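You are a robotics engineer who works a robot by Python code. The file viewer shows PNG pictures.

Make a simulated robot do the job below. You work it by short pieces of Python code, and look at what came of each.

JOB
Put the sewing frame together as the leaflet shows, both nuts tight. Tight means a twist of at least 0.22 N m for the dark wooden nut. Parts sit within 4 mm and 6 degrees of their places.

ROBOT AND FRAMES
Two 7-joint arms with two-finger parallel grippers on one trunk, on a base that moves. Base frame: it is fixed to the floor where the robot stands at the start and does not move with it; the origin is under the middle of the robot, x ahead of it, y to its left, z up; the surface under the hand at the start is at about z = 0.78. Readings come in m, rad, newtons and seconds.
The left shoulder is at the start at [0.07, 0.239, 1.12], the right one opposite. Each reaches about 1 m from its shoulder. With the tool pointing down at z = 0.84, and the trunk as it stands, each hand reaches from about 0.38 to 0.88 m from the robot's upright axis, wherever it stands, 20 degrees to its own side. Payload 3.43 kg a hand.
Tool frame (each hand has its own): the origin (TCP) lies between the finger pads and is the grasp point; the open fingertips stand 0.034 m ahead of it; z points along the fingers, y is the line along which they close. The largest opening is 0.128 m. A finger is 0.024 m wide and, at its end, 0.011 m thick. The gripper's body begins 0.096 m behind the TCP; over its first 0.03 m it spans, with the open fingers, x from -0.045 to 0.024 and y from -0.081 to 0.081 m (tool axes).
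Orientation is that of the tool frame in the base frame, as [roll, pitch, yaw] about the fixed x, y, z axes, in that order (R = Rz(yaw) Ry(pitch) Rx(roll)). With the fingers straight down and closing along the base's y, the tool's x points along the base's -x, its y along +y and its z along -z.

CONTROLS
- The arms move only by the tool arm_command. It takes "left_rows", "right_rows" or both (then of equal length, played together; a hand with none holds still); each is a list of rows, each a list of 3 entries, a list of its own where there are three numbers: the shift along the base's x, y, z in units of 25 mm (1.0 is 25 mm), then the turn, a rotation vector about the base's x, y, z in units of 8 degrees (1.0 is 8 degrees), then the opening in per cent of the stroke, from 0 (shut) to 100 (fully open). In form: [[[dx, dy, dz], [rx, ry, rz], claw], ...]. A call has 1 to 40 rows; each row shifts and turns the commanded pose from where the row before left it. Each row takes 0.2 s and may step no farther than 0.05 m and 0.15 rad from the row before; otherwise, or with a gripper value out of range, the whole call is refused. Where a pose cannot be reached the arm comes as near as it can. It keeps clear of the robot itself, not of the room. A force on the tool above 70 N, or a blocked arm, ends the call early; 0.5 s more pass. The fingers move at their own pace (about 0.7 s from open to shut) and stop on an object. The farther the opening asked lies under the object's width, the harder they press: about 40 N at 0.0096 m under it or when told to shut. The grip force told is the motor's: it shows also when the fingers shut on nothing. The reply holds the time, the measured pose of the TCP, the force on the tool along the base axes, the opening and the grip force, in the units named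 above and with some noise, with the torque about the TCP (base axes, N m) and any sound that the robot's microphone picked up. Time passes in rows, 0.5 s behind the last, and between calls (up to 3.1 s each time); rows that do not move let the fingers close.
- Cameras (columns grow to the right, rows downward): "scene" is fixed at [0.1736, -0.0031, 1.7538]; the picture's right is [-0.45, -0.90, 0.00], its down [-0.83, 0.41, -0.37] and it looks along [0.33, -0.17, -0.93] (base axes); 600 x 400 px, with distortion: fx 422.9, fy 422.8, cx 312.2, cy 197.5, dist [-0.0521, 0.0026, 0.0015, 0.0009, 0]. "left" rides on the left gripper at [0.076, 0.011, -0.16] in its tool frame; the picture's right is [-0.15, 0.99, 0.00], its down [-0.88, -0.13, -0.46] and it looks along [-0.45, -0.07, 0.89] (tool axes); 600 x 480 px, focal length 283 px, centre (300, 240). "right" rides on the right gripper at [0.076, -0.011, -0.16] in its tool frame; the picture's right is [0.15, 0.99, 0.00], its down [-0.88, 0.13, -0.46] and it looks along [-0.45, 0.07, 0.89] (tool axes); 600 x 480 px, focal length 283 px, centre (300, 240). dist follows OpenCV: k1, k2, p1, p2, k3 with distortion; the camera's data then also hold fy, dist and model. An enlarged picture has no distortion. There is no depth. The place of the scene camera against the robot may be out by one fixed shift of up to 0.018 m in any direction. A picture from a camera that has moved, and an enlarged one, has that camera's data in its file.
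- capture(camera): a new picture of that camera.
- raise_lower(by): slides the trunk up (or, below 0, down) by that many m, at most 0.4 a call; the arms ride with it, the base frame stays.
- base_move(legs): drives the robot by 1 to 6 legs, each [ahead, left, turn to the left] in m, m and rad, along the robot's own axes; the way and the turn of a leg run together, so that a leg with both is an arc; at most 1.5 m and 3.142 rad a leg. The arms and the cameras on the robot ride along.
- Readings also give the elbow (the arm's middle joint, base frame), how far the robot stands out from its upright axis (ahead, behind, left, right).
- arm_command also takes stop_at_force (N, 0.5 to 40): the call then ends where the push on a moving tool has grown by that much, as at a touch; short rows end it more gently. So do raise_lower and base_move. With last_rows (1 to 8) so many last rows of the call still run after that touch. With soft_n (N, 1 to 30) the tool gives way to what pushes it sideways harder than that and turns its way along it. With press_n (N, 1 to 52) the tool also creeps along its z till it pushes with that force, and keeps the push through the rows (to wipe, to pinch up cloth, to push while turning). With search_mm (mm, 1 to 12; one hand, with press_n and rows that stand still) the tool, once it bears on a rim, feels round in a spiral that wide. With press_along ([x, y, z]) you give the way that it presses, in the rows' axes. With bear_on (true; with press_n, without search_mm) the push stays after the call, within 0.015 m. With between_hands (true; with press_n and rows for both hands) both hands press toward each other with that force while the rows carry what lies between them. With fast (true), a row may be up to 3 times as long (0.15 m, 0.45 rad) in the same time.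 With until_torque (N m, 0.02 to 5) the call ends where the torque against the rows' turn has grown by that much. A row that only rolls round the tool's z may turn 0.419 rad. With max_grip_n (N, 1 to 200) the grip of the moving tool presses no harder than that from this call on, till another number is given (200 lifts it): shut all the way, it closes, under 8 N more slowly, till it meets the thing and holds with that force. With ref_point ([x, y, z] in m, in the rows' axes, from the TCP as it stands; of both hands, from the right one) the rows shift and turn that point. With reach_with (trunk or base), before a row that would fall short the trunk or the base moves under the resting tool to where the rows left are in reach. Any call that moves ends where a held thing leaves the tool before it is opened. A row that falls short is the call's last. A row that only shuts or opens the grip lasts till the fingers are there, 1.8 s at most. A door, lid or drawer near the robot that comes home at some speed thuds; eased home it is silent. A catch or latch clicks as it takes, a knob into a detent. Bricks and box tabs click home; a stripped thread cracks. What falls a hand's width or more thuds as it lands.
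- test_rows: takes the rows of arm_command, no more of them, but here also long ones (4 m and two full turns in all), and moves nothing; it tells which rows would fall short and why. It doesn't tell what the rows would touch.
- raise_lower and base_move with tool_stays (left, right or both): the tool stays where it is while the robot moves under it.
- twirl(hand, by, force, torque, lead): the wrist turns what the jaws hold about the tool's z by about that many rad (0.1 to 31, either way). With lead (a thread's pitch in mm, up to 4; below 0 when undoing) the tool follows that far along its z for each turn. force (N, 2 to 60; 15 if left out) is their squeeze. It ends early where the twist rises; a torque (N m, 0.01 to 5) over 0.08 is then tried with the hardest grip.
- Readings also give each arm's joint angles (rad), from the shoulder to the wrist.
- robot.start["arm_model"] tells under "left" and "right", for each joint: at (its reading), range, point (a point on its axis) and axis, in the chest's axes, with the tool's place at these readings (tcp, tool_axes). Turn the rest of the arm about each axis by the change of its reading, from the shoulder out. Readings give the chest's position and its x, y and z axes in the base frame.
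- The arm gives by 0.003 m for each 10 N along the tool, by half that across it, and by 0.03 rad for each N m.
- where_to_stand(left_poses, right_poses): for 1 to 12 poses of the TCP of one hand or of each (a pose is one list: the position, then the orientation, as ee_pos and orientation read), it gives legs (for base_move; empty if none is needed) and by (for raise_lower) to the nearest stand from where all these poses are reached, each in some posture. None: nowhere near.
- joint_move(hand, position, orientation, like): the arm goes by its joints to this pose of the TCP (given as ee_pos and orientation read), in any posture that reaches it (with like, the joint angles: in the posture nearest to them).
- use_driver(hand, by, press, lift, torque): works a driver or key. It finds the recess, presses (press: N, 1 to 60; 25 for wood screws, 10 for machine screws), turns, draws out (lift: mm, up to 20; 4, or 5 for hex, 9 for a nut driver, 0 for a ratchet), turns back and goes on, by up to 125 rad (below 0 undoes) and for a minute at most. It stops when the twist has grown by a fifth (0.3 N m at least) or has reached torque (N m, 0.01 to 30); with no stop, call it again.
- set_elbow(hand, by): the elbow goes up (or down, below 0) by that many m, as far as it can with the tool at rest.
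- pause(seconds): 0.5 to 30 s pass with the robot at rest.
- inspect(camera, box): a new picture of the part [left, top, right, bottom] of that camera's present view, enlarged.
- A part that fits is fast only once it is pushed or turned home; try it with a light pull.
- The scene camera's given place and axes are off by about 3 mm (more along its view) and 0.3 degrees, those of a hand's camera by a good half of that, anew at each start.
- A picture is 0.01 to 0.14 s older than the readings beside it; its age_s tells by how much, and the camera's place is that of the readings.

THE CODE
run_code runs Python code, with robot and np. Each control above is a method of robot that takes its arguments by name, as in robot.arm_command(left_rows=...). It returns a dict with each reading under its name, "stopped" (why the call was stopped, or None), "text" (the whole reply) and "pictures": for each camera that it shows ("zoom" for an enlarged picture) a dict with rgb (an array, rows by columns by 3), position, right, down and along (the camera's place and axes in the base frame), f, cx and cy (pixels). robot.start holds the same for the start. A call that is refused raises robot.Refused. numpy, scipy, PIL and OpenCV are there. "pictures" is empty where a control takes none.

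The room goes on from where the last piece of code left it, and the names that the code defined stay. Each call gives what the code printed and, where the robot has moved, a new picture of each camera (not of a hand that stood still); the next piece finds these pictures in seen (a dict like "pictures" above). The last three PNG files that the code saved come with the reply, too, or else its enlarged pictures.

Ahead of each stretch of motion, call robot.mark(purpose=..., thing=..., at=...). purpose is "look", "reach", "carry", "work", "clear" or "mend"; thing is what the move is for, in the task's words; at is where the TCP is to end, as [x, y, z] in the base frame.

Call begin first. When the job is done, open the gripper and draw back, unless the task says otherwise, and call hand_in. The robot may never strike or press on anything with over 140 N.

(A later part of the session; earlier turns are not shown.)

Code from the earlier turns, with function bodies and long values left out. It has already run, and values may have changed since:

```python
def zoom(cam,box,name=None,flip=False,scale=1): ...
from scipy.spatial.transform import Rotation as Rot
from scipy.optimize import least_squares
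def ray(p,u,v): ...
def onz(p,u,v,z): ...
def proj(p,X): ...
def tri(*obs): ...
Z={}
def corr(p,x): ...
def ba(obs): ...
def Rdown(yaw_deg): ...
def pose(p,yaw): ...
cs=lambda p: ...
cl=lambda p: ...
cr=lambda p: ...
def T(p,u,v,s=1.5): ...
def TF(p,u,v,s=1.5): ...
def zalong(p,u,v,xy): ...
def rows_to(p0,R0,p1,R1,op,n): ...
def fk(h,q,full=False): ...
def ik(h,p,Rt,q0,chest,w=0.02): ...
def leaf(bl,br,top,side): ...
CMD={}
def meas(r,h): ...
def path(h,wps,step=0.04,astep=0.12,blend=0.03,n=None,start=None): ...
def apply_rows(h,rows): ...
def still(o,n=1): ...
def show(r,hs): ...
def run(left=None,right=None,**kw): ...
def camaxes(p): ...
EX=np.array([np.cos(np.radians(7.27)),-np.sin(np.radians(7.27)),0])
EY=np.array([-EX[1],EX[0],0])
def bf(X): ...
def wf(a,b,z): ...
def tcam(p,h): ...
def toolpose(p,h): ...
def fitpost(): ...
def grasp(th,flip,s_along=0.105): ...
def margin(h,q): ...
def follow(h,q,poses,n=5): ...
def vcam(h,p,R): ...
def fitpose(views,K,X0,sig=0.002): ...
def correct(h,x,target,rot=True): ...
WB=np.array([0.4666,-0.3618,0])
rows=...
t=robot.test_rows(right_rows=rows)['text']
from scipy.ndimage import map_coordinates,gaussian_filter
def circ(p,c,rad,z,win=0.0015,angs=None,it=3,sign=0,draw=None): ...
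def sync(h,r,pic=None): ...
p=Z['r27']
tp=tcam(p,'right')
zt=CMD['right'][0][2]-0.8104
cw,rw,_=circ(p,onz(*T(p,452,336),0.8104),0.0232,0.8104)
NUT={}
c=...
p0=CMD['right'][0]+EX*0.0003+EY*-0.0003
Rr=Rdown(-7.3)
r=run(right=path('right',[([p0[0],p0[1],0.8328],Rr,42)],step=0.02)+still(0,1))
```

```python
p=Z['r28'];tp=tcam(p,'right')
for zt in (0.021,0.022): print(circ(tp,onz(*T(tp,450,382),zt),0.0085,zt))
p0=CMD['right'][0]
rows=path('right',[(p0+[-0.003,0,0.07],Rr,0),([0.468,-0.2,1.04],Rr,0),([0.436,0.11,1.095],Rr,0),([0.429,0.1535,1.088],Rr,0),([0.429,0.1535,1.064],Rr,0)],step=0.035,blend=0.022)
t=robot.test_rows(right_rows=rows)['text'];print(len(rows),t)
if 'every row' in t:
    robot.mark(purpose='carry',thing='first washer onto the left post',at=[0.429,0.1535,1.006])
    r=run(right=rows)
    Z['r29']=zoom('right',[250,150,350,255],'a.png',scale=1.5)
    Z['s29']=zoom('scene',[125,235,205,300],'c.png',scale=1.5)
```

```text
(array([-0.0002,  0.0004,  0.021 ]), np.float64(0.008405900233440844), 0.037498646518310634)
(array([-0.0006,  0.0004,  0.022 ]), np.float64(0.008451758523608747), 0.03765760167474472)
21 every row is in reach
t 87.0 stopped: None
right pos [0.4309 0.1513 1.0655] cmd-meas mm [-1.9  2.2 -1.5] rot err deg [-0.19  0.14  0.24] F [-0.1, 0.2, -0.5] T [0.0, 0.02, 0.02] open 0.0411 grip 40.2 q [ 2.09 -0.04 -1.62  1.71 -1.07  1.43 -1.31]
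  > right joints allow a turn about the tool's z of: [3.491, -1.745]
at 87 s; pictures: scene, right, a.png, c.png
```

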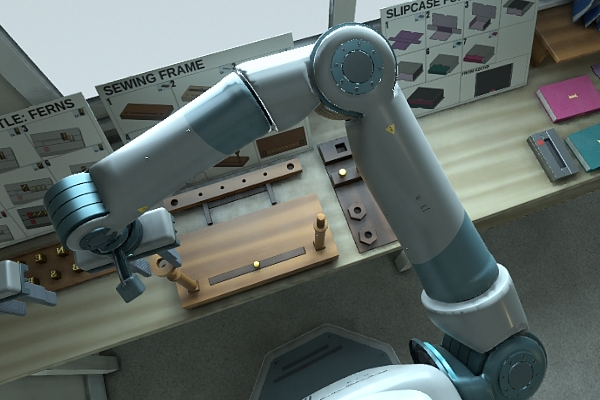

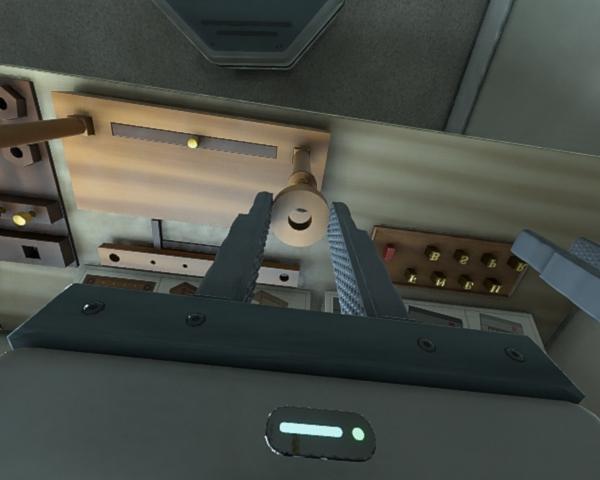

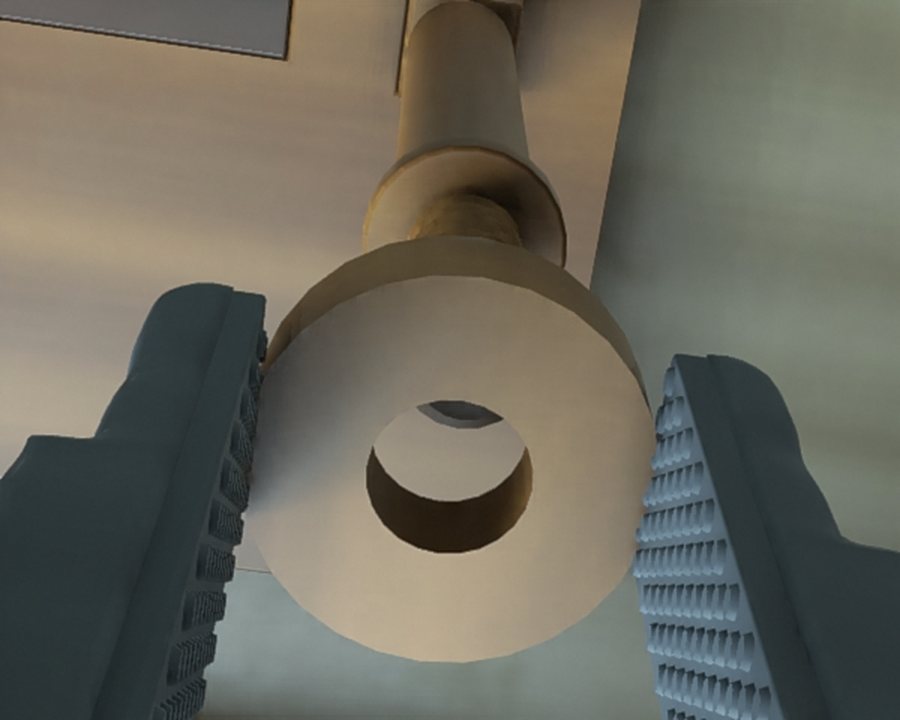

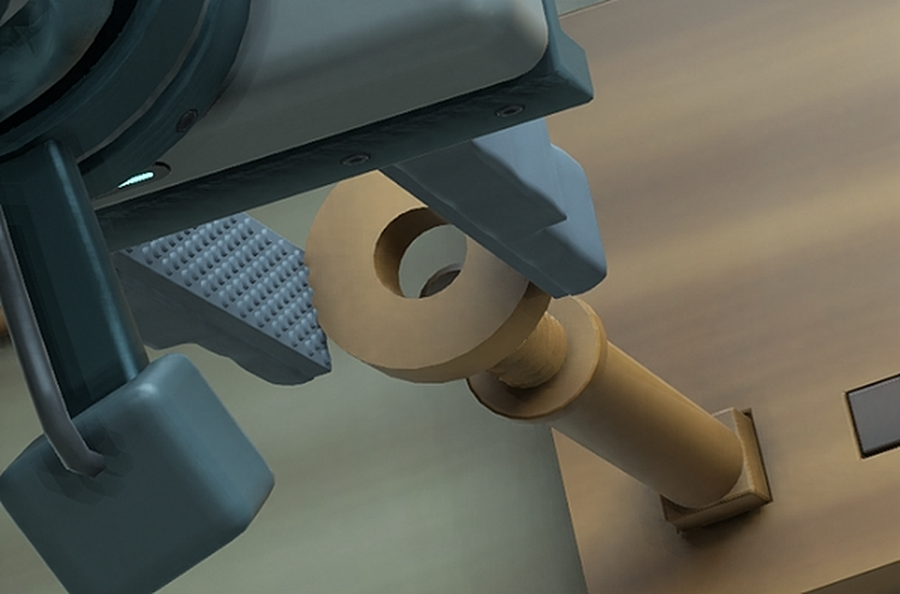

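```python
p=Z['r29'];tp=tcam(p,'right');print(toolpose(p,'right')[0])
hole=circ(tp,onz(*T(tp,449,476),0.0215),0.0085,0.0215);print('hole',hole)
zc=1.0655-0.9695
print('collar',circ(tp,onz(*T(tp,465,243),zc+0.001),0.014,zc+0.001,angs=np.arange(-95,96,5),win=0.001))
print('top far edge',onz(*T(tp,468,420),zc-0.0478),'chamfer',onz(*T(tp,467,429),zc-0.0458))
# scene: washer top hole centre
s=cs(Z['s29']);print('scene hole',bf(circ(s,onz(*T(s,421,253),1.044),0.0085,1.044,angs=np.r_[60:240:5],win=0.001)[0]), bf(circ(s,onz(*T(s,421,253),1.044),0.0213,1.044,angs=np.r_[90:240:5],win=0.002)[0]))
```

```text
[0.4313 0.1521 1.0631]
hole (array([-0.0004,  0.0004,  0.0215]), np.float64(0.008445422787658936), 0.024351382835486116)
collar (array([0.0009, 0.0022, 0.097 ]), np.float64(0.014123322447851819), 0.14618275505604364)
top far edge [-0.0042  0.0031  0.0482] chamfer [-0.0061  0.0033  0.0502]
scene hole [   2.9  141.7 1044. ] [   3.1  141.9 1044. ]
at 87 s; pictures: none, as the robot has not moved
```

```python
p0=CMD['right'][0]+EX*-0.002+EY*0.002
rows=path('right',[(p0+[0,0,-0.005],Rr,0)],n=2)+[[[0,0,-0.2],[0,0,0],0]]*13
r=run(right=rows,stop_at_force=6)
Z['r30']=zoom('right',[250,160,350,265],'a.png',scale=1.5)
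Z['s30']=zoom('scene',[125,235,205,300],'c.png',scale=1.5)
```

```text
t 90.4 stopped: stopped in row 14 (right hand): the force on the tool changed by as much as was asked; the commanded pose now lies on the row's line, as far along as the tool got
right pos [0.4297 0.1544 1.0083] cmd-meas mm [0. 0. 0.] rot err deg [0. 0. 0.] F [0.3, 0.2, 0.7] T [0.02, -0.01, 0.01] open 0.0411 grip 39.7 q [ 2.03 -0.06 -1.69  1.76 -1.15  1.35 -1.26]
  > right joints allow a turn about the tool's z of: [3.142, -1.745]
  > stopped in row 14 (right hand): the force on the tool changed by as much as was asked; the commanded pose now lies on the row's line, as far along as the tool got
at 90 s; pictures: scene, right, a.png, c.png
```

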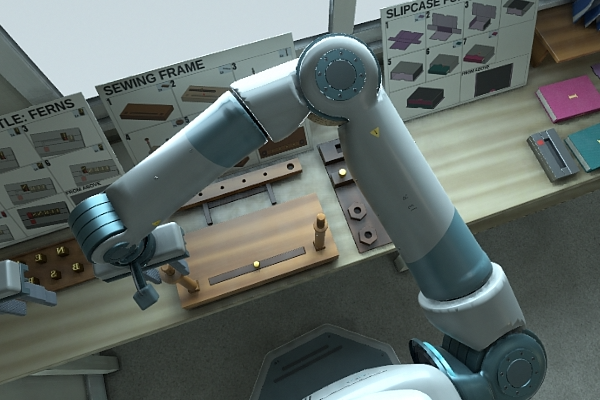

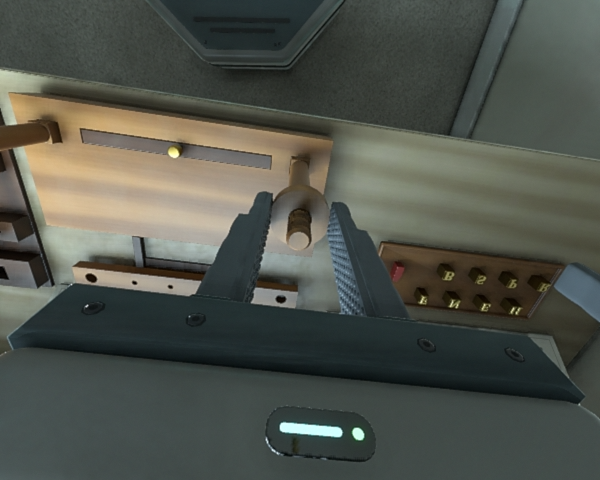

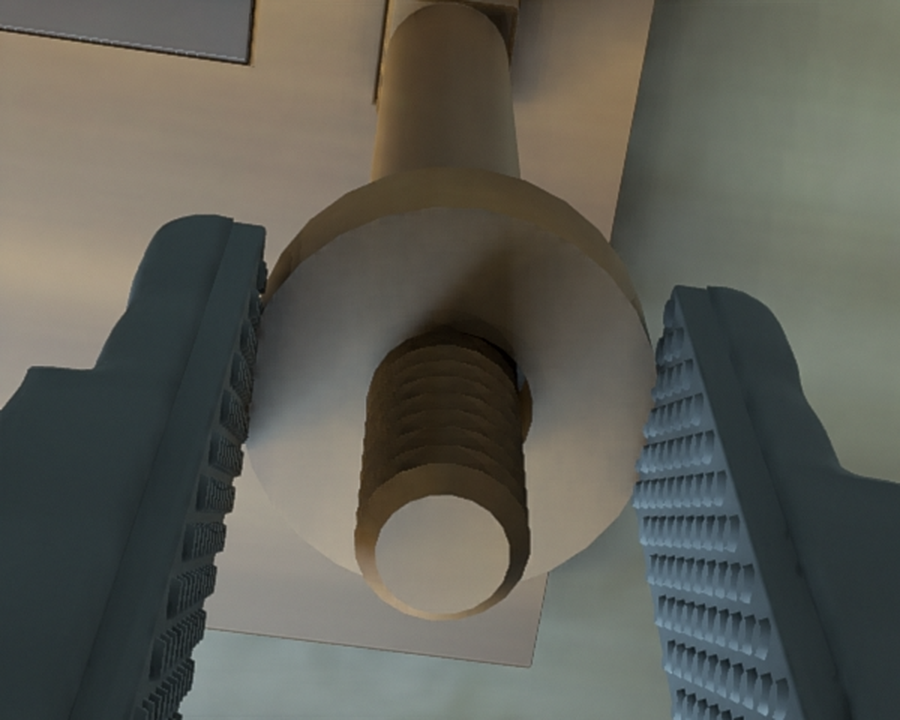

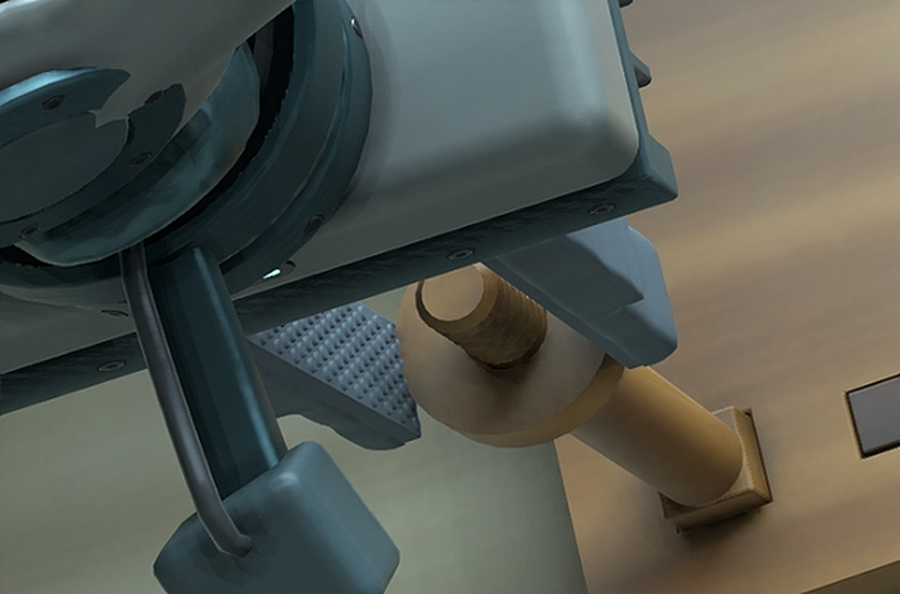

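```python
robot.mark(purpose='clear',thing='first washer',at=[0.445,0.15,1.07])
r=run(right=still(48,1))
CMD['right'][1]=Rot.from_rotvec(np.radians([-0.1,-0.1,0]))*CMD['right'][1]
p=CMD['right'][0];Rr=Rdown(-7.3)
WA=np.array([0.3625,-0.3325,0])
rows=path('right',[(p+[0.01,-0.002,0.07],Rr,50),([0.465,-0.10,1.07],Rr,50),([0.42,-0.28,1.0],Rr,50),(WA+[0,0,0.92],Rr,50),(WA+[0,0,0.862],Rr,50)],step=0.042,blend=0.025)
t=robot.test_rows(right_rows=rows+[[[0,0,-1.2],[0,0,0],45]])['text'];print(len(rows),t)
if 'every row' in t:
    robot.mark(purpose='reach',thing='second washer',at=[0.3625,-0.3325,0.833])
    r=run(right=rows)
    Z['r31']=zoom('right',[230,150,370,262],'a.png',scale=1.5)
```

```text
t 91.5 stopped: None
right pos [0.4296 0.1544 1.0083] cmd-meas mm [0.1 0.  0. ] rot err deg [ 0.06 -0.01  0.  ] F [-0.5, -0.4, -0.6] T [0.0, -0.02, 0.0] open 0.0619 grip 0.0 q [ 2.03 -0.06 -1.69  1.76 -1.15  1.35 -1.26]
  > right joints allow a turn about the tool's z of: [3.142, -1.745]
18 right hand would fall short: row 17 (row 17: joint 4 at its end (1 is at the shoulder); short by 0.038 m and 0.0 rad; the last pose is in reach with the trunk moved by 0.05 m; with reach_with the robot looks for a place from which the rows are in reach)
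at 92 s; pictures: scene, right
```

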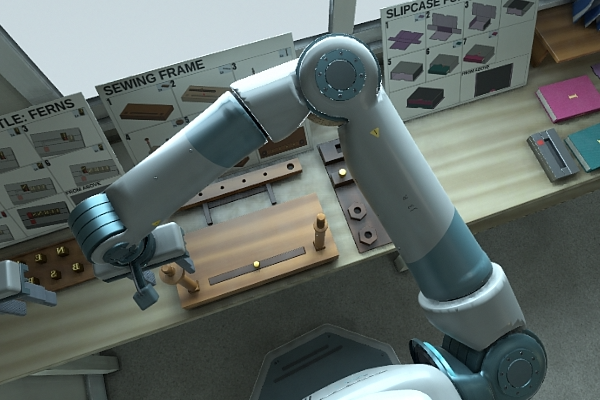

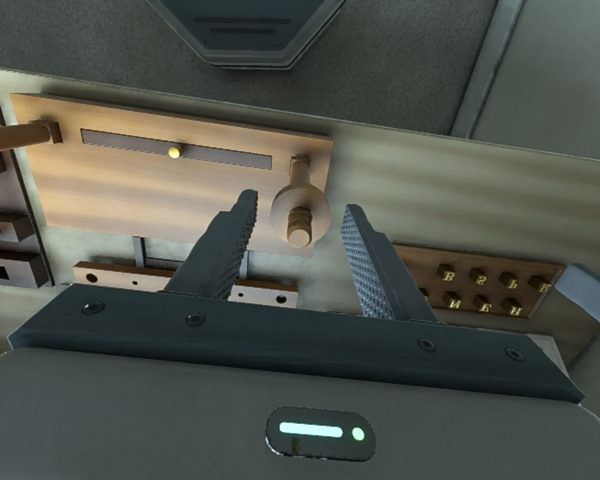

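```python
chn=np.array(r['chest position']);print(chn)
for dz in (0.0,0.07,0.1):
    out=[]
    for p_,y in [([0.3625,-0.3325,0.833],-7.3),([0.3625,-0.3325,0.88],-7.3),([0.38,-0.31,0.95],-7.3),([0.37,-0.249,0.833],-7.3),([0.37,-0.249,0.87],-7.3),([0.39,-0.26,0.95],-7.3),([0.393,-0.133,1.02],-7.3),([0.393,-0.133,1.09],-7.3)]:
        q,e=ik('right',np.array(p_),Rdown(y),np.array([1.7,1.1,-1.9,2.3,-1.6,1.4,-1.8]),chn+[0,0,dz]);out.append((round(q[3],2),round(e,3)))
    print(dz,[(float(a),float(b)) for a,b in out])
```

```text
[0.0047 0.0033 1.1214]
0.0 [(2.51, 0.0), (2.51, 0.025), (2.47, 0.0), (2.51, 0.053), (2.51, 0.087), (2.47, 0.0), (2.36, 0.0), (2.26, 0.0)]
0.07 [(2.45, 0.0), (2.49, 0.0), (2.49, 0.0), (2.47, 0.0), (2.51, 0.0), (2.49, 0.0), (2.42, 0.0), (2.36, 0.0)]
0.1 [(2.41, 0.0), (2.47, 0.0), (2.49, 0.0), (2.44, 0.0), (2.48, 0.0), (2.48, 0.0), (2.43, 0.0), (2.39, 0.0)]
at 92 s; pictures: none, as the robot has not moved
```

```python
robot.mark(purpose='reach',thing='second washer',at=[0.3625,-0.3325,0.833])
r=robot.base_move(legs=[[-0.06,0,0]]);print(r['text'])
for h in ('left','right'): CMD[h][:2]=meas(r,h)
print({k:v['position'] for k,v in r['pictures'].items()})
p=CMD['right'][0]
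rows=path('right',[(p+[0.005,-0.06,0.07],Rr,50),([0.385,-0.14,1.085],Rr,50),([0.37,-0.30,1.04],Rr,50),(WA+[0,0,0.94],Rr,50),(WA+[0,0,0.865],Rr,50)],step=0.042,blend=0.025)
t=robot.test_rows(right_rows=rows+[[[0,0,-1.2],[0,0,0],45]])['text'];print(len(rows),t)
```

```text
time_s: 93.2
left_ee_pos: [0.4201, 0.3907, 1.0159]
left_orientation: [-3.138, 0.002, 3.007]
left_force: [0.0, 0.0, -0.2]
left_torque: [0.02, 0.0, 0.0]
left_opening: 0.0445
left_grasp_force: 0.1
left_joint angles: [1.864, 1.201, -1.539, 2.079, -1.33, 1.778, -2.37]
left_elbow: [0.1875, 0.6265, 1.1753]
right_ee_pos: [0.3698, 0.1544, 1.0079]
right_orientation: [3.14, -0.002, 3.011]
right_force: [0.9, 0.5, -0.1]
right_torque: [-0.02, 0.03, 0.01]
right_opening: 0.0619
right_grasp_force: 0.1
right_joint angles: [2.025, -0.063, -1.689, 1.759, -1.147, 1.353, -1.262]
right_elbow: [0.3949, -0.182, 1.304]
trunk travel left (down, up): [-0.602, 0.338]
robot x, y, heading: [-0.0581, -0.0016, 0.001]
stands out: [0.536, 0.299, 0.704, 0.301]
chest position: [-0.055, 0.003, 1.1212]
chest axes: [[1.0, -0.0001, -0.0042], [0.0001, 1.0, -0.0022], [0.0042, 0.0022, 1.0]]
{}
17 every row is in reach
at 93 s; pictures: scene, right, left
```

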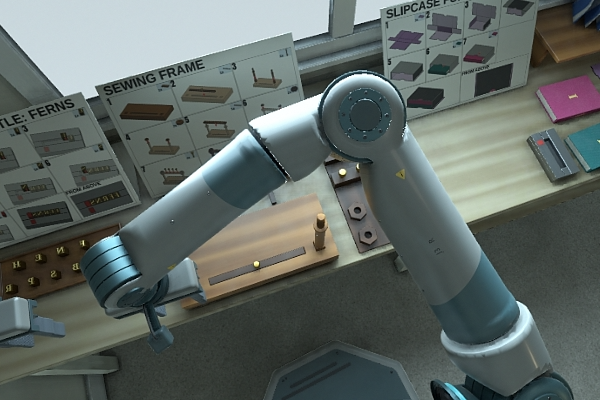

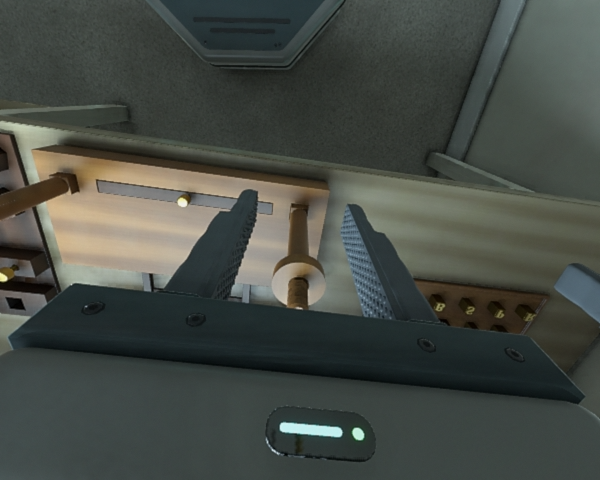

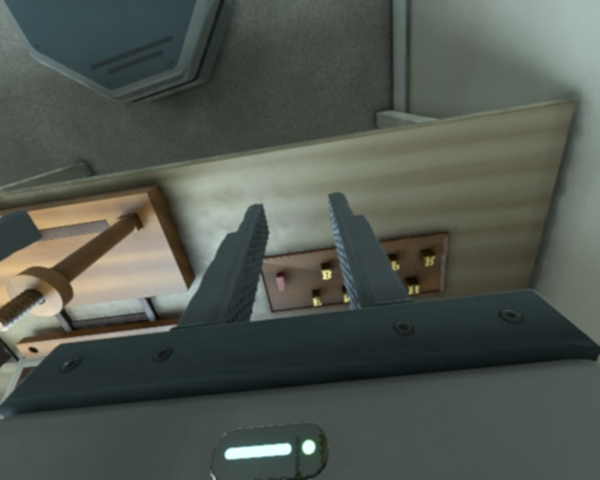

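```python
r=run(right=rows)
p=Z['r31']=zoom('right',[230,150,370,262],'a.png',scale=1.5)
tp=tcam(p,'right');sync('right',r,p)
zt=CMD['right'][0][2]-0.8104
c=tp_c=toolpose(p,'right');guess=c[1].inv().apply(np.array([0.3625,-0.332,0.8104])-c[0]);print(guess)
res_=circ(tp,guess,0.0213,zt,win=0.005,it=5);print(res_, circ(tp,res_[0],0.0085,zt))
```

```text
t 97.6 stopped: None
right pos [ 0.3629 -0.333   0.8662] cmd-meas mm [-0.4  0.5 -1.2] rot err deg [-0.    0.23  0.24] F [0.4, 0.5, -0.2] T [0.0, -0.03, -0.01] open 0.0644 grip 0.0 q [ 1.76  1.19 -1.85  2.37 -1.61  1.44 -1.85]
  > right joints allow a turn about the tool's z of: [4.712, -1.047]
sync right [-0.1 -0.2  0.9] [ 0.02 -0.2  -0.25]
[-0.0004  0.0004  0.0551]
(array([ 0.0013, -0.0004,  0.0555]), np.float64(0.02128480847919736), 0.03567181831641564) (array([ 0.0013, -0.0004,  0.0555]), np.float64(0.00843029321245814), 0.03528459536904054)
at 98 s; pictures: scene, right, a.png
```

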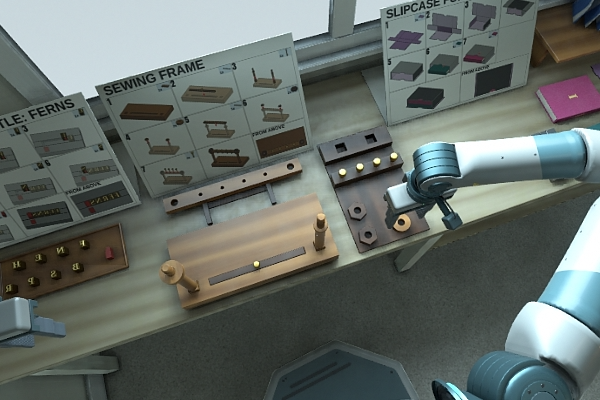

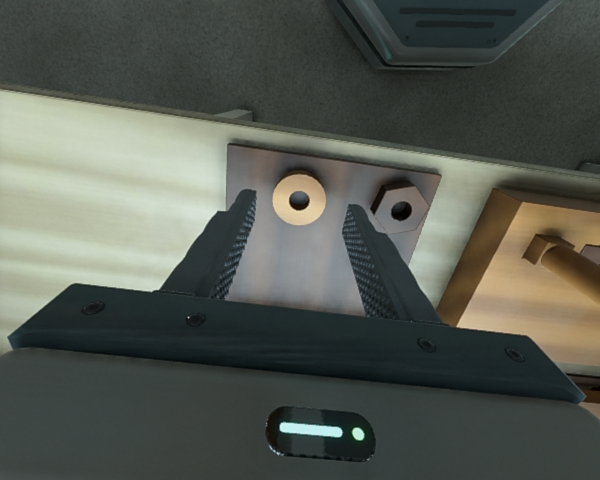

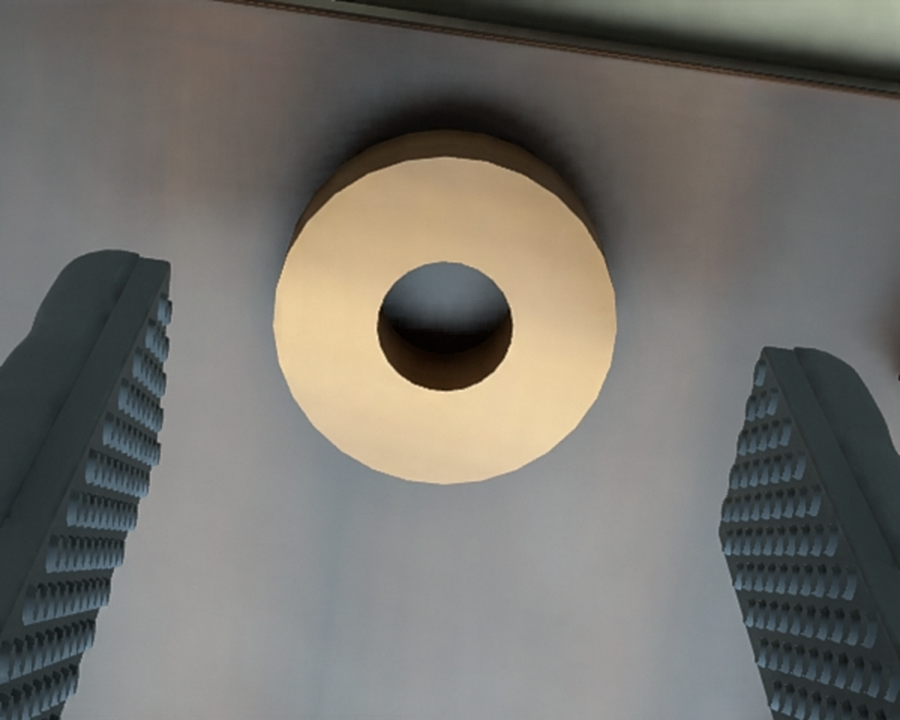

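```python
p0=CMD['right'][0]+EX*-0.0015+EY*-0.0008
r=run(right=path('right',[([p0[0],p0[1],0.8328],Rr,42)],step=0.02)+still(0,1))
if 0.039<r['right_opening']<0.044:
    p0=CMD['right'][0]
    rows=path('right',[(p0+[0.002,0.003,0.11],Rr,0),([0.378,-0.245,1.075],Rr,0),([0.39,-0.155,1.092],Rr,0),([0.392,-0.1343,1.086],Rr,0),([0.392,-0.1343,1.064],Rr,0)],step=0.035,blend=0.022)
    t=robot.test_rows(right_rows=rows)['text'];print(len(rows),t)
    if 'every row' in t:
        robot.mark(purpose='carry',thing='second washer onto the right post',at=[0.392,-0.1343,1.007])
        r=run(right=rows)
        p=Z['r32']=zoom('right',[250,150,350,255],'a.png',scale=1.5)
        Z['s32']=zoom('scene',[285,190,365,255],'c.png',scale=1.5)
        tp=tcam(p,'right');print(toolpose(p,'right')[0])
        print('hole',circ(tp,[-0.0003,0.0004],0.0085,0.0218))
```

```text
t 99.5 stopped: None
right pos [ 0.3606 -0.3341  0.8331] cmd-meas mm [ 0.2  0.8 -0.3] rot err deg [ 0.06 -0.24 -0.33] F [0.5, -0.3, -0.1] T [-0.01, -0.01, -0.02] open 0.0426 grip 40.2 q [ 1.68  1.18 -1.89  2.35 -1.7   1.39 -1.85]
  > right joints allow a turn about the tool's z of: [4.712, -1.047]
13 every row is in reach
t 103.5 stopped: None
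right pos [ 0.3918 -0.1351  1.0643] cmd-meas mm [ 0.2  0.8 -0.3] rot err deg [ 0.06 -0.24 -0.33] F [1.0, 0.8, 0.1] T [-0.01, 0.02, -0.02] open 0.0426 grip 39.7 q [ 2.06  0.64 -1.64  2.15 -1.12  1.55 -1.53]
  > right joints allow a turn about the tool's z of: [5.061, -1.571]
[ 0.3918 -0.1337  1.0638]
hole (array([0.0005, 0.0004, 0.0218]), np.float64(0.008408097796755998), 0.023225133309194398)
at 103 s; pictures: scene, right, a.png, c.png
```

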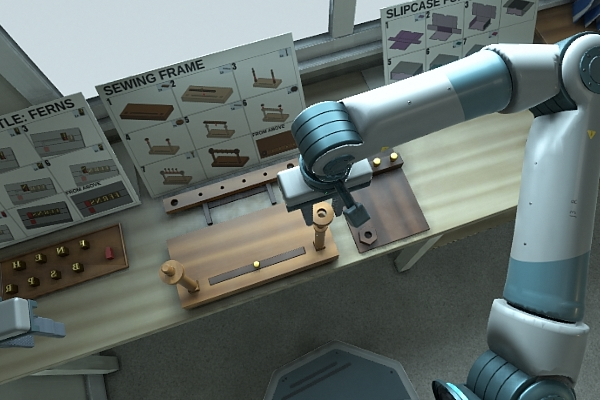

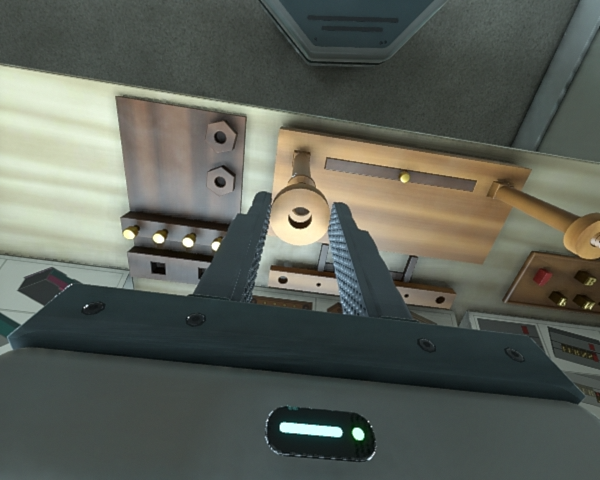

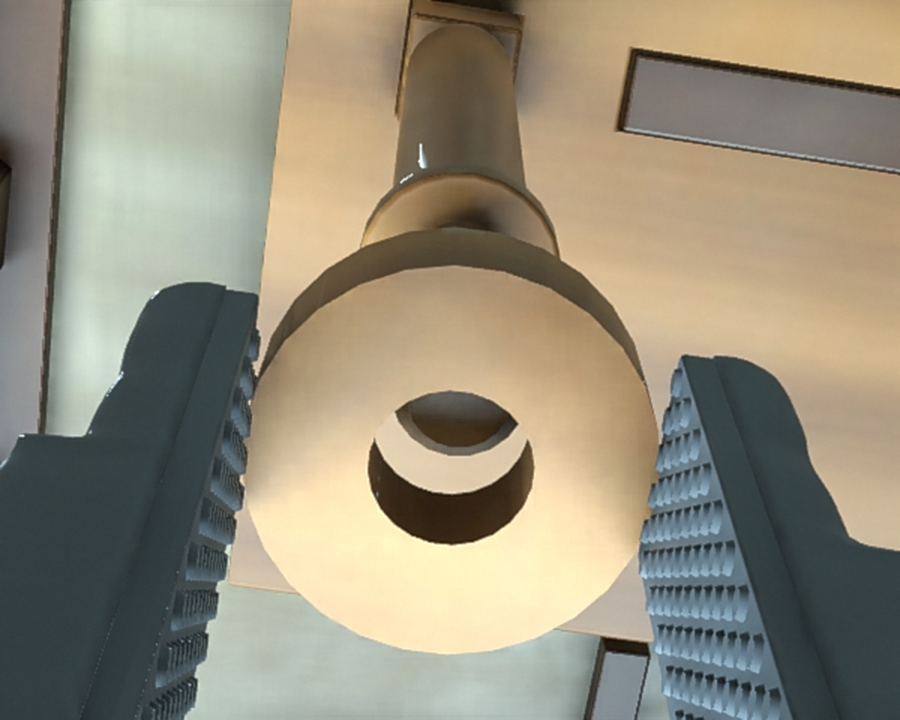

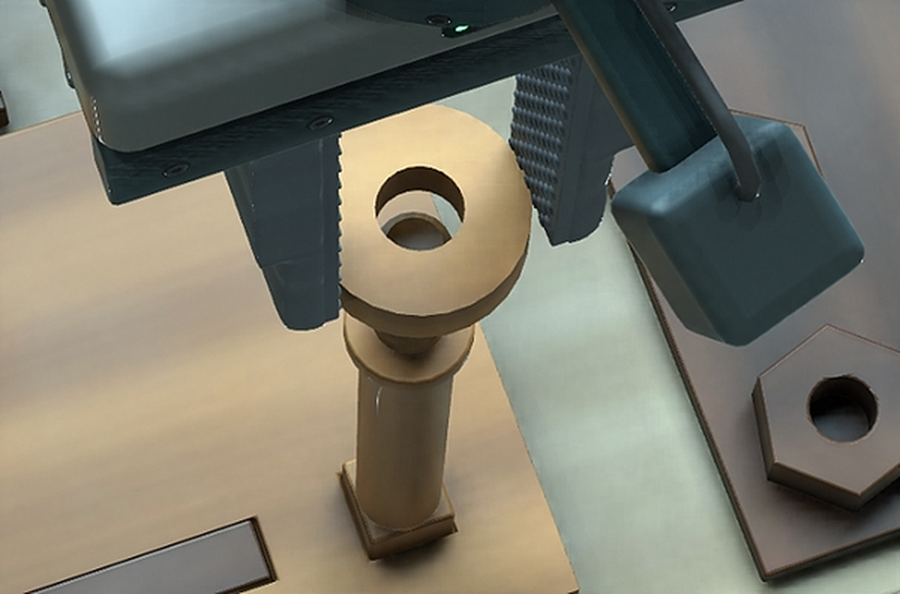

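```python
zc=1.064-0.9695
print('collar',circ(tp,onz(*T(tp,460,270),zc+0.001),0.014,zc+0.001,angs=np.arange(-70,71,5),win=0.001))
print('top',circ(tp,onz(*T(tp,461,446),zc-0.0478)+[0.0059,0,0],0.0059,zc-0.0478,angs=np.arange(125,236,5),win=0.0006))
print('top far edge',onz(*T(tp,461,446),zc-0.0478))
s=cs(Z['s32']);print('scene hole',bf(circ(s,onz(*T(s,420,209),1.0425),0.0085,1.0425,win=0.001)[0]))
```

```text
collar (array([-0.0002,  0.0017,  0.0955]), np.float64(0.013579370681834105), 0.08048976113783635)
top (array([-0.0011,  0.0017,  0.0467]), np.float64(0.00602510070321575), 0.021186056557636473)
top far edge [-0.0069  0.0027  0.0467]
scene hole [  -0.8 -144.  1042.5]
at 103 s; pictures: none, as the robot has not moved
```

```python
p0=CMD['right'][0]+EX*0.0012+EY*0.0009
rows=path('right',[(p0+[0,0,-0.005],Rr,0)],n=2)+[[[0,0,-0.2],[0,0,0],0]]*13
r=run(right=rows,stop_at_force=6)
Z['r33']=zoom('right',[250,160,350,265],'a.png',scale=1.5)
Z['s33']=zoom('scene',[265,150,385,255],'c.png',scale=1.5)
```

```text
t 106.8 stopped: stopped in row 14 (right hand): the force on the tool changed by as much as was asked; the commanded pose now lies on the row's line, as far along as the tool got
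right pos [ 0.3937 -0.1343  1.0094] cmd-meas mm [0. 0. 0.] rot err deg [0. 0. 0.] F [-0.3, -0.5, 0.6] T [-0.04, 0.01, 0.0] open 0.0426 grip 39.8 q [ 1.98  0.64 -1.69  2.2  -1.23  1.48 -1.49]
  > right joints allow a turn about the tool's z of: [4.887, -1.571]
  > stopped in row 14 (right hand): the force on the tool changed by as much as was asked; the commanded pose now lies on the row's line, as far along as the tool got
at 107 s; pictures: scene, right, a.png, c.png
```

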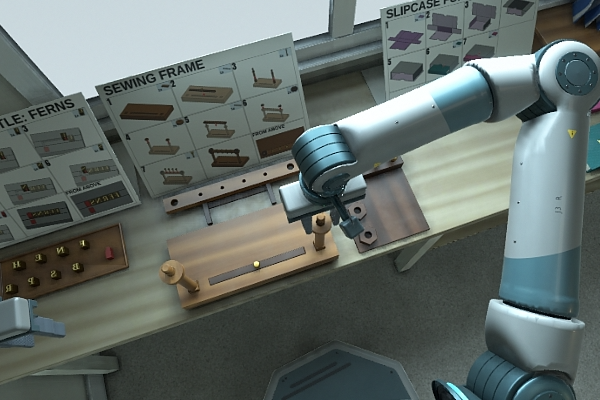

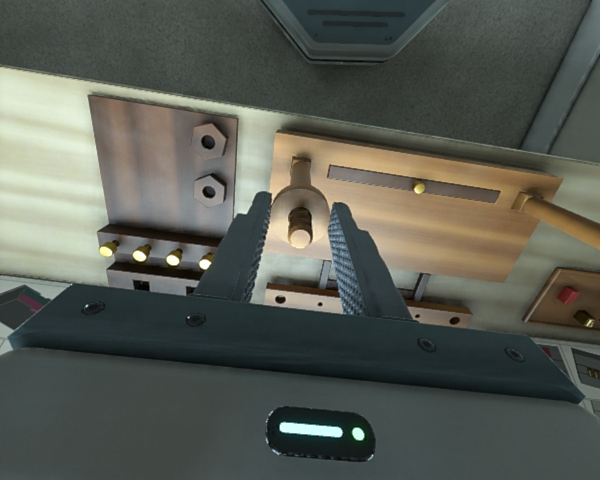

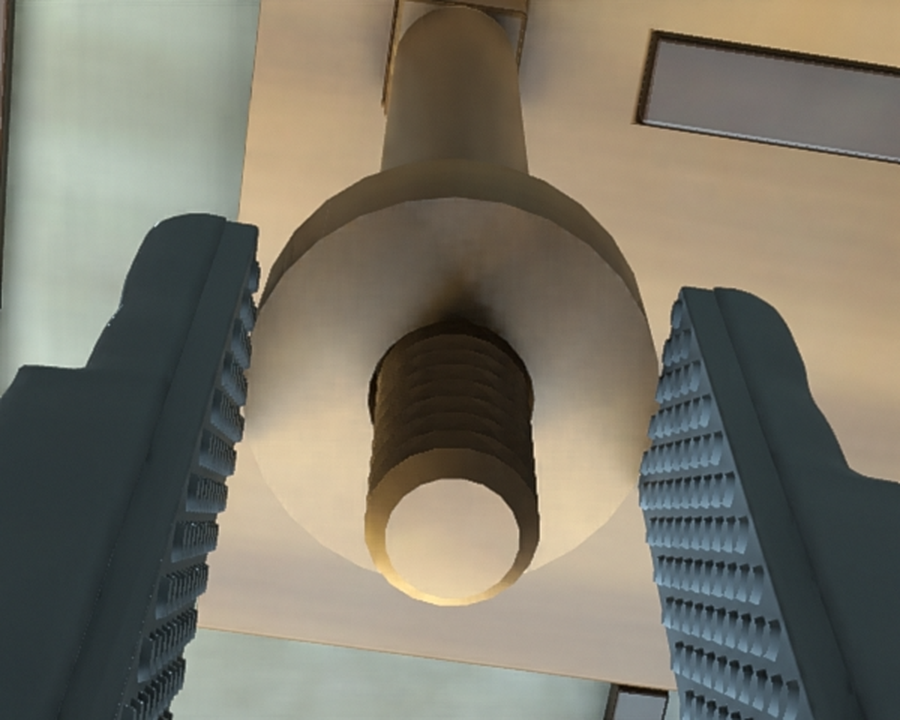

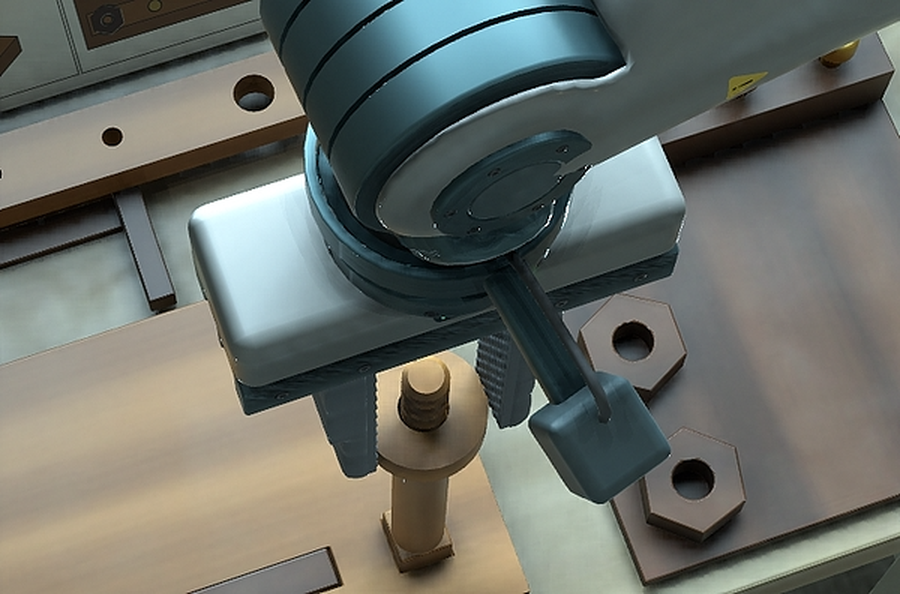

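```python
s=cs(Z['s33']);print('body width',np.linalg.norm(onz(*T(s,245,415),1.105)-onz(*T(s,672,275),1.105)),np.linalg.norm(onz(*T(s,190,215),1.16)-onz(*T(s,660,135),1.16)))
robot.mark(purpose='clear',thing='second washer',at=[0.425,-0.31,1.075])
r=run(right=still(48,1))
p=CMD['right'][0]
rrows=path('right',[(p+[0,0,0.075],Rr,46),([0.425,-0.31,1.075],Rdown(-9.6),45)],step=0.035,blend=0.02)
BC=np.array([0.6207,-0.0174,0]);Rl=Rdown(82.65)
lrows=path('left',[([0.58,0.25,1.04],Rdown(40),35),(BC+[-0.01,0.03,0.99],Rl,35),(BC+[-0.003,0,0.93],Rl,35),(BC+[0,0,0.872],Rl,35)],step=0.04,blend=0.03)
t=robot.test_rows(left_rows=lrows+[[[0,0,-1.3],[0,0,0],35]],right_rows=rrows+still(45,len(lrows)+1-len(rrows)))['text'];print(len(lrows),len(rrows),t)
if 'every row' in t:
    robot.mark(purpose='reach',thing='crossbar',at=[0.6207,-0.0174,0.839])
    r=run(left=lrows,right=rrows);print(r['left_elbow'])
    Z['l34']=zoom('left',[180,0,420,300],'a.png',scale=1.5)
    Z['r34']=zoom('right',[330,120,600,336],'b.png',scale=1.5)
```

```text
body width 0.12894291456631207 0.12781323899859967
t 107.3 stopped: None
right pos [ 0.3928 -0.1349  1.0094] cmd-meas mm [0.9 0.6 0. ] rot err deg [ 0.11 -0.01 -0.  ] F [0.6, -0.7, -1.0] T [0.06, -0.01, 0.0] open 0.0612 grip 0.1 q [ 1.98  0.64 -1.69  2.2  -1.23  1.48 -1.49]
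  > right joints allow a turn about the tool's z of: [4.887, -1.571]
18 9 every row is in reach
t 112.2 stopped: None
left pos [ 0.6205 -0.0174  0.872 ] cmd-meas mm [0.2 0.  0. ] rot err deg [ 0.01  0.09 -0.12] F [1.0, -0.3, -0.1] T [-0.02, -0.05, 0.02] open 0.0445 grip 0.2 q [ 1.64  0.15 -1.73  1.27 -1.46  1.44 -0.59]
right pos [ 0.4244 -0.3098  1.0759] cmd-meas mm [ 0.6 -0.2 -0.9] rot err deg [0.09 0.33 0.  ] F [0.0, 0.0, 0.7] T [0.04, -0.01, 0.02] open 0.0586 grip 0.0 q [ 2.06  1.01 -1.64  2.07 -1.18  1.74 -1.89]
  > left joints allow a turn about the tool's z of: [2.269, -3.665]
  > right joints allow a turn about the tool's z of: [5.061, -1.047]
[0.4401, 0.2698, 1.152]
at 112 s; pictures: scene, right, left, a.png, b.png
```

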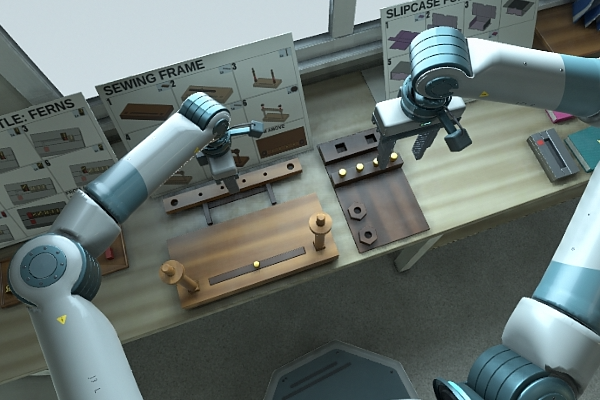

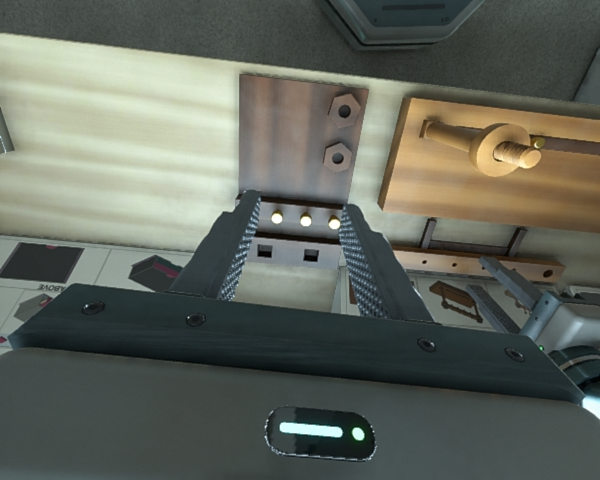

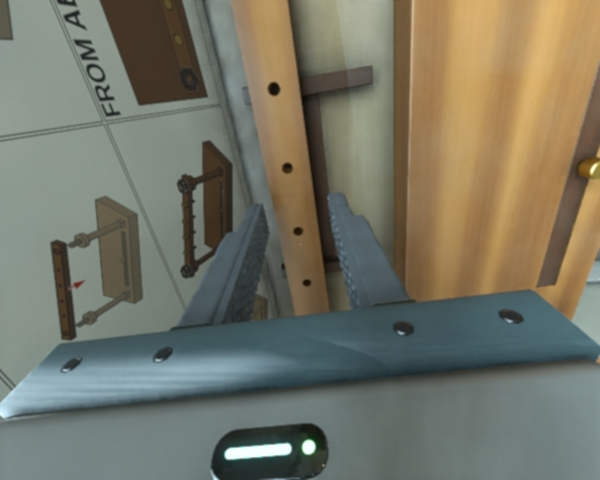

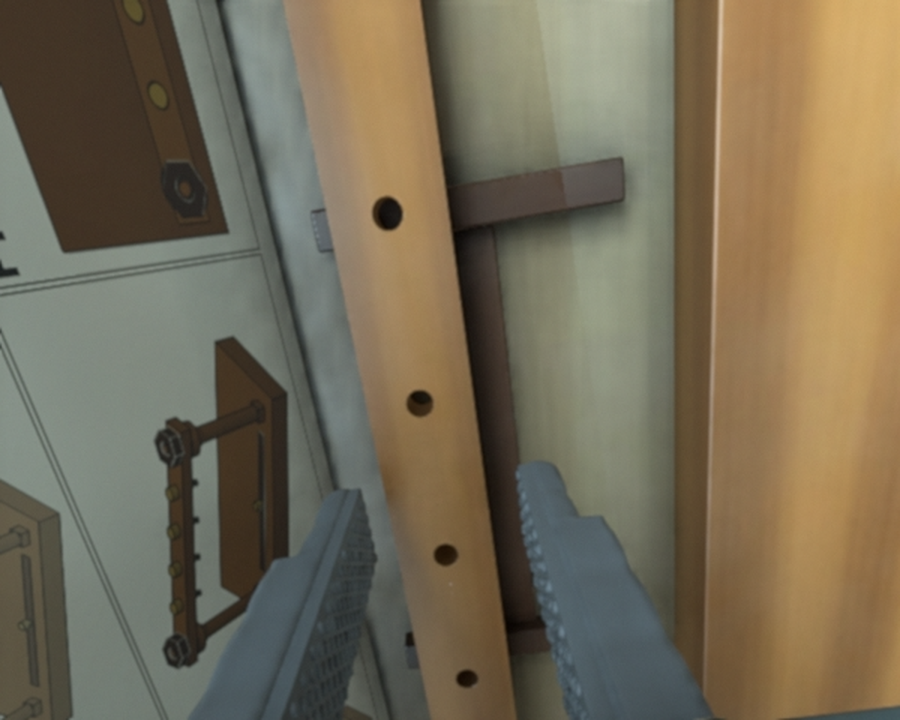

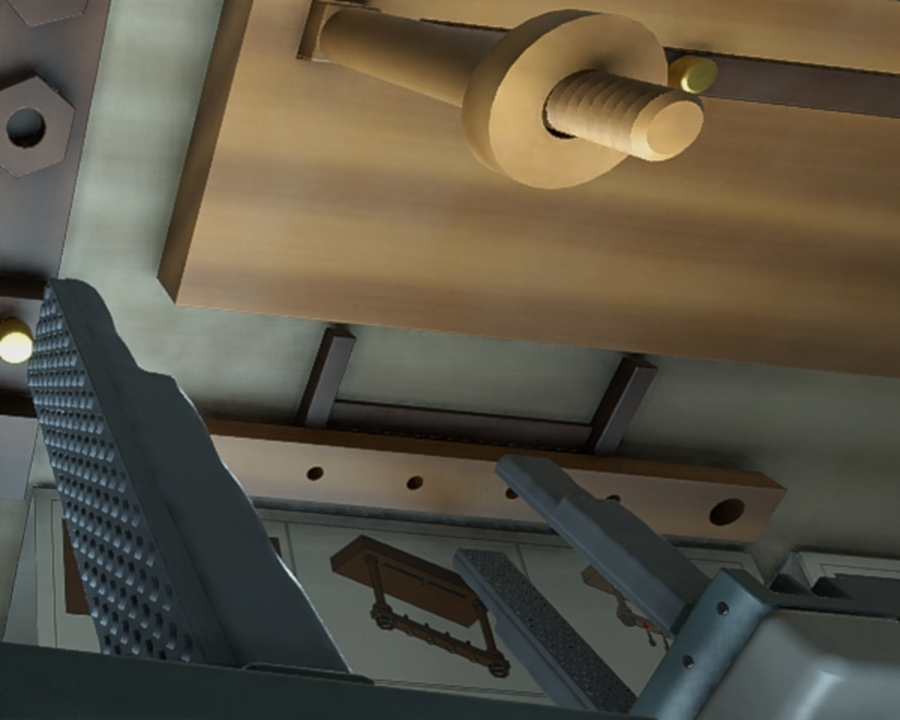

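```python
p=Z['l34'];tp=tcam(p,'left');print(toolpose(p,'left')[0])
for zt in (0.050,0.052,0.054):
    H=np.array([onz(*T(tp,*uv),zt) for uv in [(387.5,213),(420,403),(445.5,554),(467,678)]]);print(H[:,:2].T,H.mean(0),np.diff(H[:,0]))
print('width',onz(*T(tp,325,200),0.052),onz(*T(tp,447,190),0.052),'hole',circ(tp,H[0],0.004,0.052))
a=onz(*T(tp,359,489),0.034);b=onz(*T(tp,517,466),0.034);print((a+b)/2)
A=onz(*T(Z['r34'],785,488),0.82);print('bar bottom',zalong(*T(Z['r34'],759,472),A[:2]))
```

```text
[ 0.6193 -0.0156  0.8721]
[[ 0.0821  0.03   -0.0219 -0.0742]
 [-0.0053 -0.0052 -0.0053 -0.0051]] [ 0.004  -0.0052  0.05  ] [-0.0521 -0.0519 -0.0523]
[[ 0.0822  0.0296 -0.0228 -0.0756]
 [-0.0055 -0.0054 -0.0054 -0.0052]] [ 0.0033 -0.0054  0.052 ] [-0.0526 -0.0524 -0.0528]
[[ 0.0823  0.0291 -0.0238 -0.0771]
 [-0.0056 -0.0055 -0.0056 -0.0054]] [ 0.0026 -0.0055  0.054 ] [-0.0531 -0.0529 -0.0533]
width [ 0.0878 -0.0218  0.052 ] [0.0852 0.0116 0.052 ] hole (array([ 0.0821, -0.0055,  0.052 ]), np.float64(0.004044828171447688), 0.07599150456311879)
[ 0.0109 -0.0026  0.034 ]
bar bottom [0.6215 0.1444 0.8037]
at 112 s; pictures: none, as the robot has not moved
```

```python
p0=CMD['left'][0]+EX*0.003+EY*-0.0038
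r=run(left=path('left',[([p0[0],p0[1],0.861],Rl,35),([p0[0],p0[1],0.838],Rl,35)],step=0.012,blend=0.004)+still(0,1),max_grip_n=200)
p=Z['l35']=zoom('left',[180,0,420,300],'a.png',scale=1.5)
tp=tcam(p,'left')
for x0 in (0.079,0.026,-0.027): print(circ(tp,[x0,-0.0023],0.004,0.018,win=0.003,it=5))
```

```text
t 114.3 stopped: None
left pos [ 0.623  -0.0226  0.8378] cmd-meas mm [0.2 1.1 0.2] rot err deg [-0.1  -0.31 -0.06] F [-1.0, 0.3, 0.3] T [0.05, 0.08, 0.05] open 0.0332 grip 40.3 q [ 1.6   0.12 -1.75  1.23 -1.49  1.41 -0.6 ]
  > left joints allow a turn about the tool's z of: [2.269, -3.665]
(array([ 0.0765, -0.0016,  0.018 ]), np.float64(0.004135982949971356), 0.07917071695704705)
(array([ 0.0239, -0.0015,  0.018 ]), np.float64(0.004065395747453688), 0.08237968904669865)
(array([-0.0286, -0.0014,  0.018 ]), np.float64(0.003975291768187857), 0.10407169246199471)
at 114 s; pictures: scene, left, a.png
```

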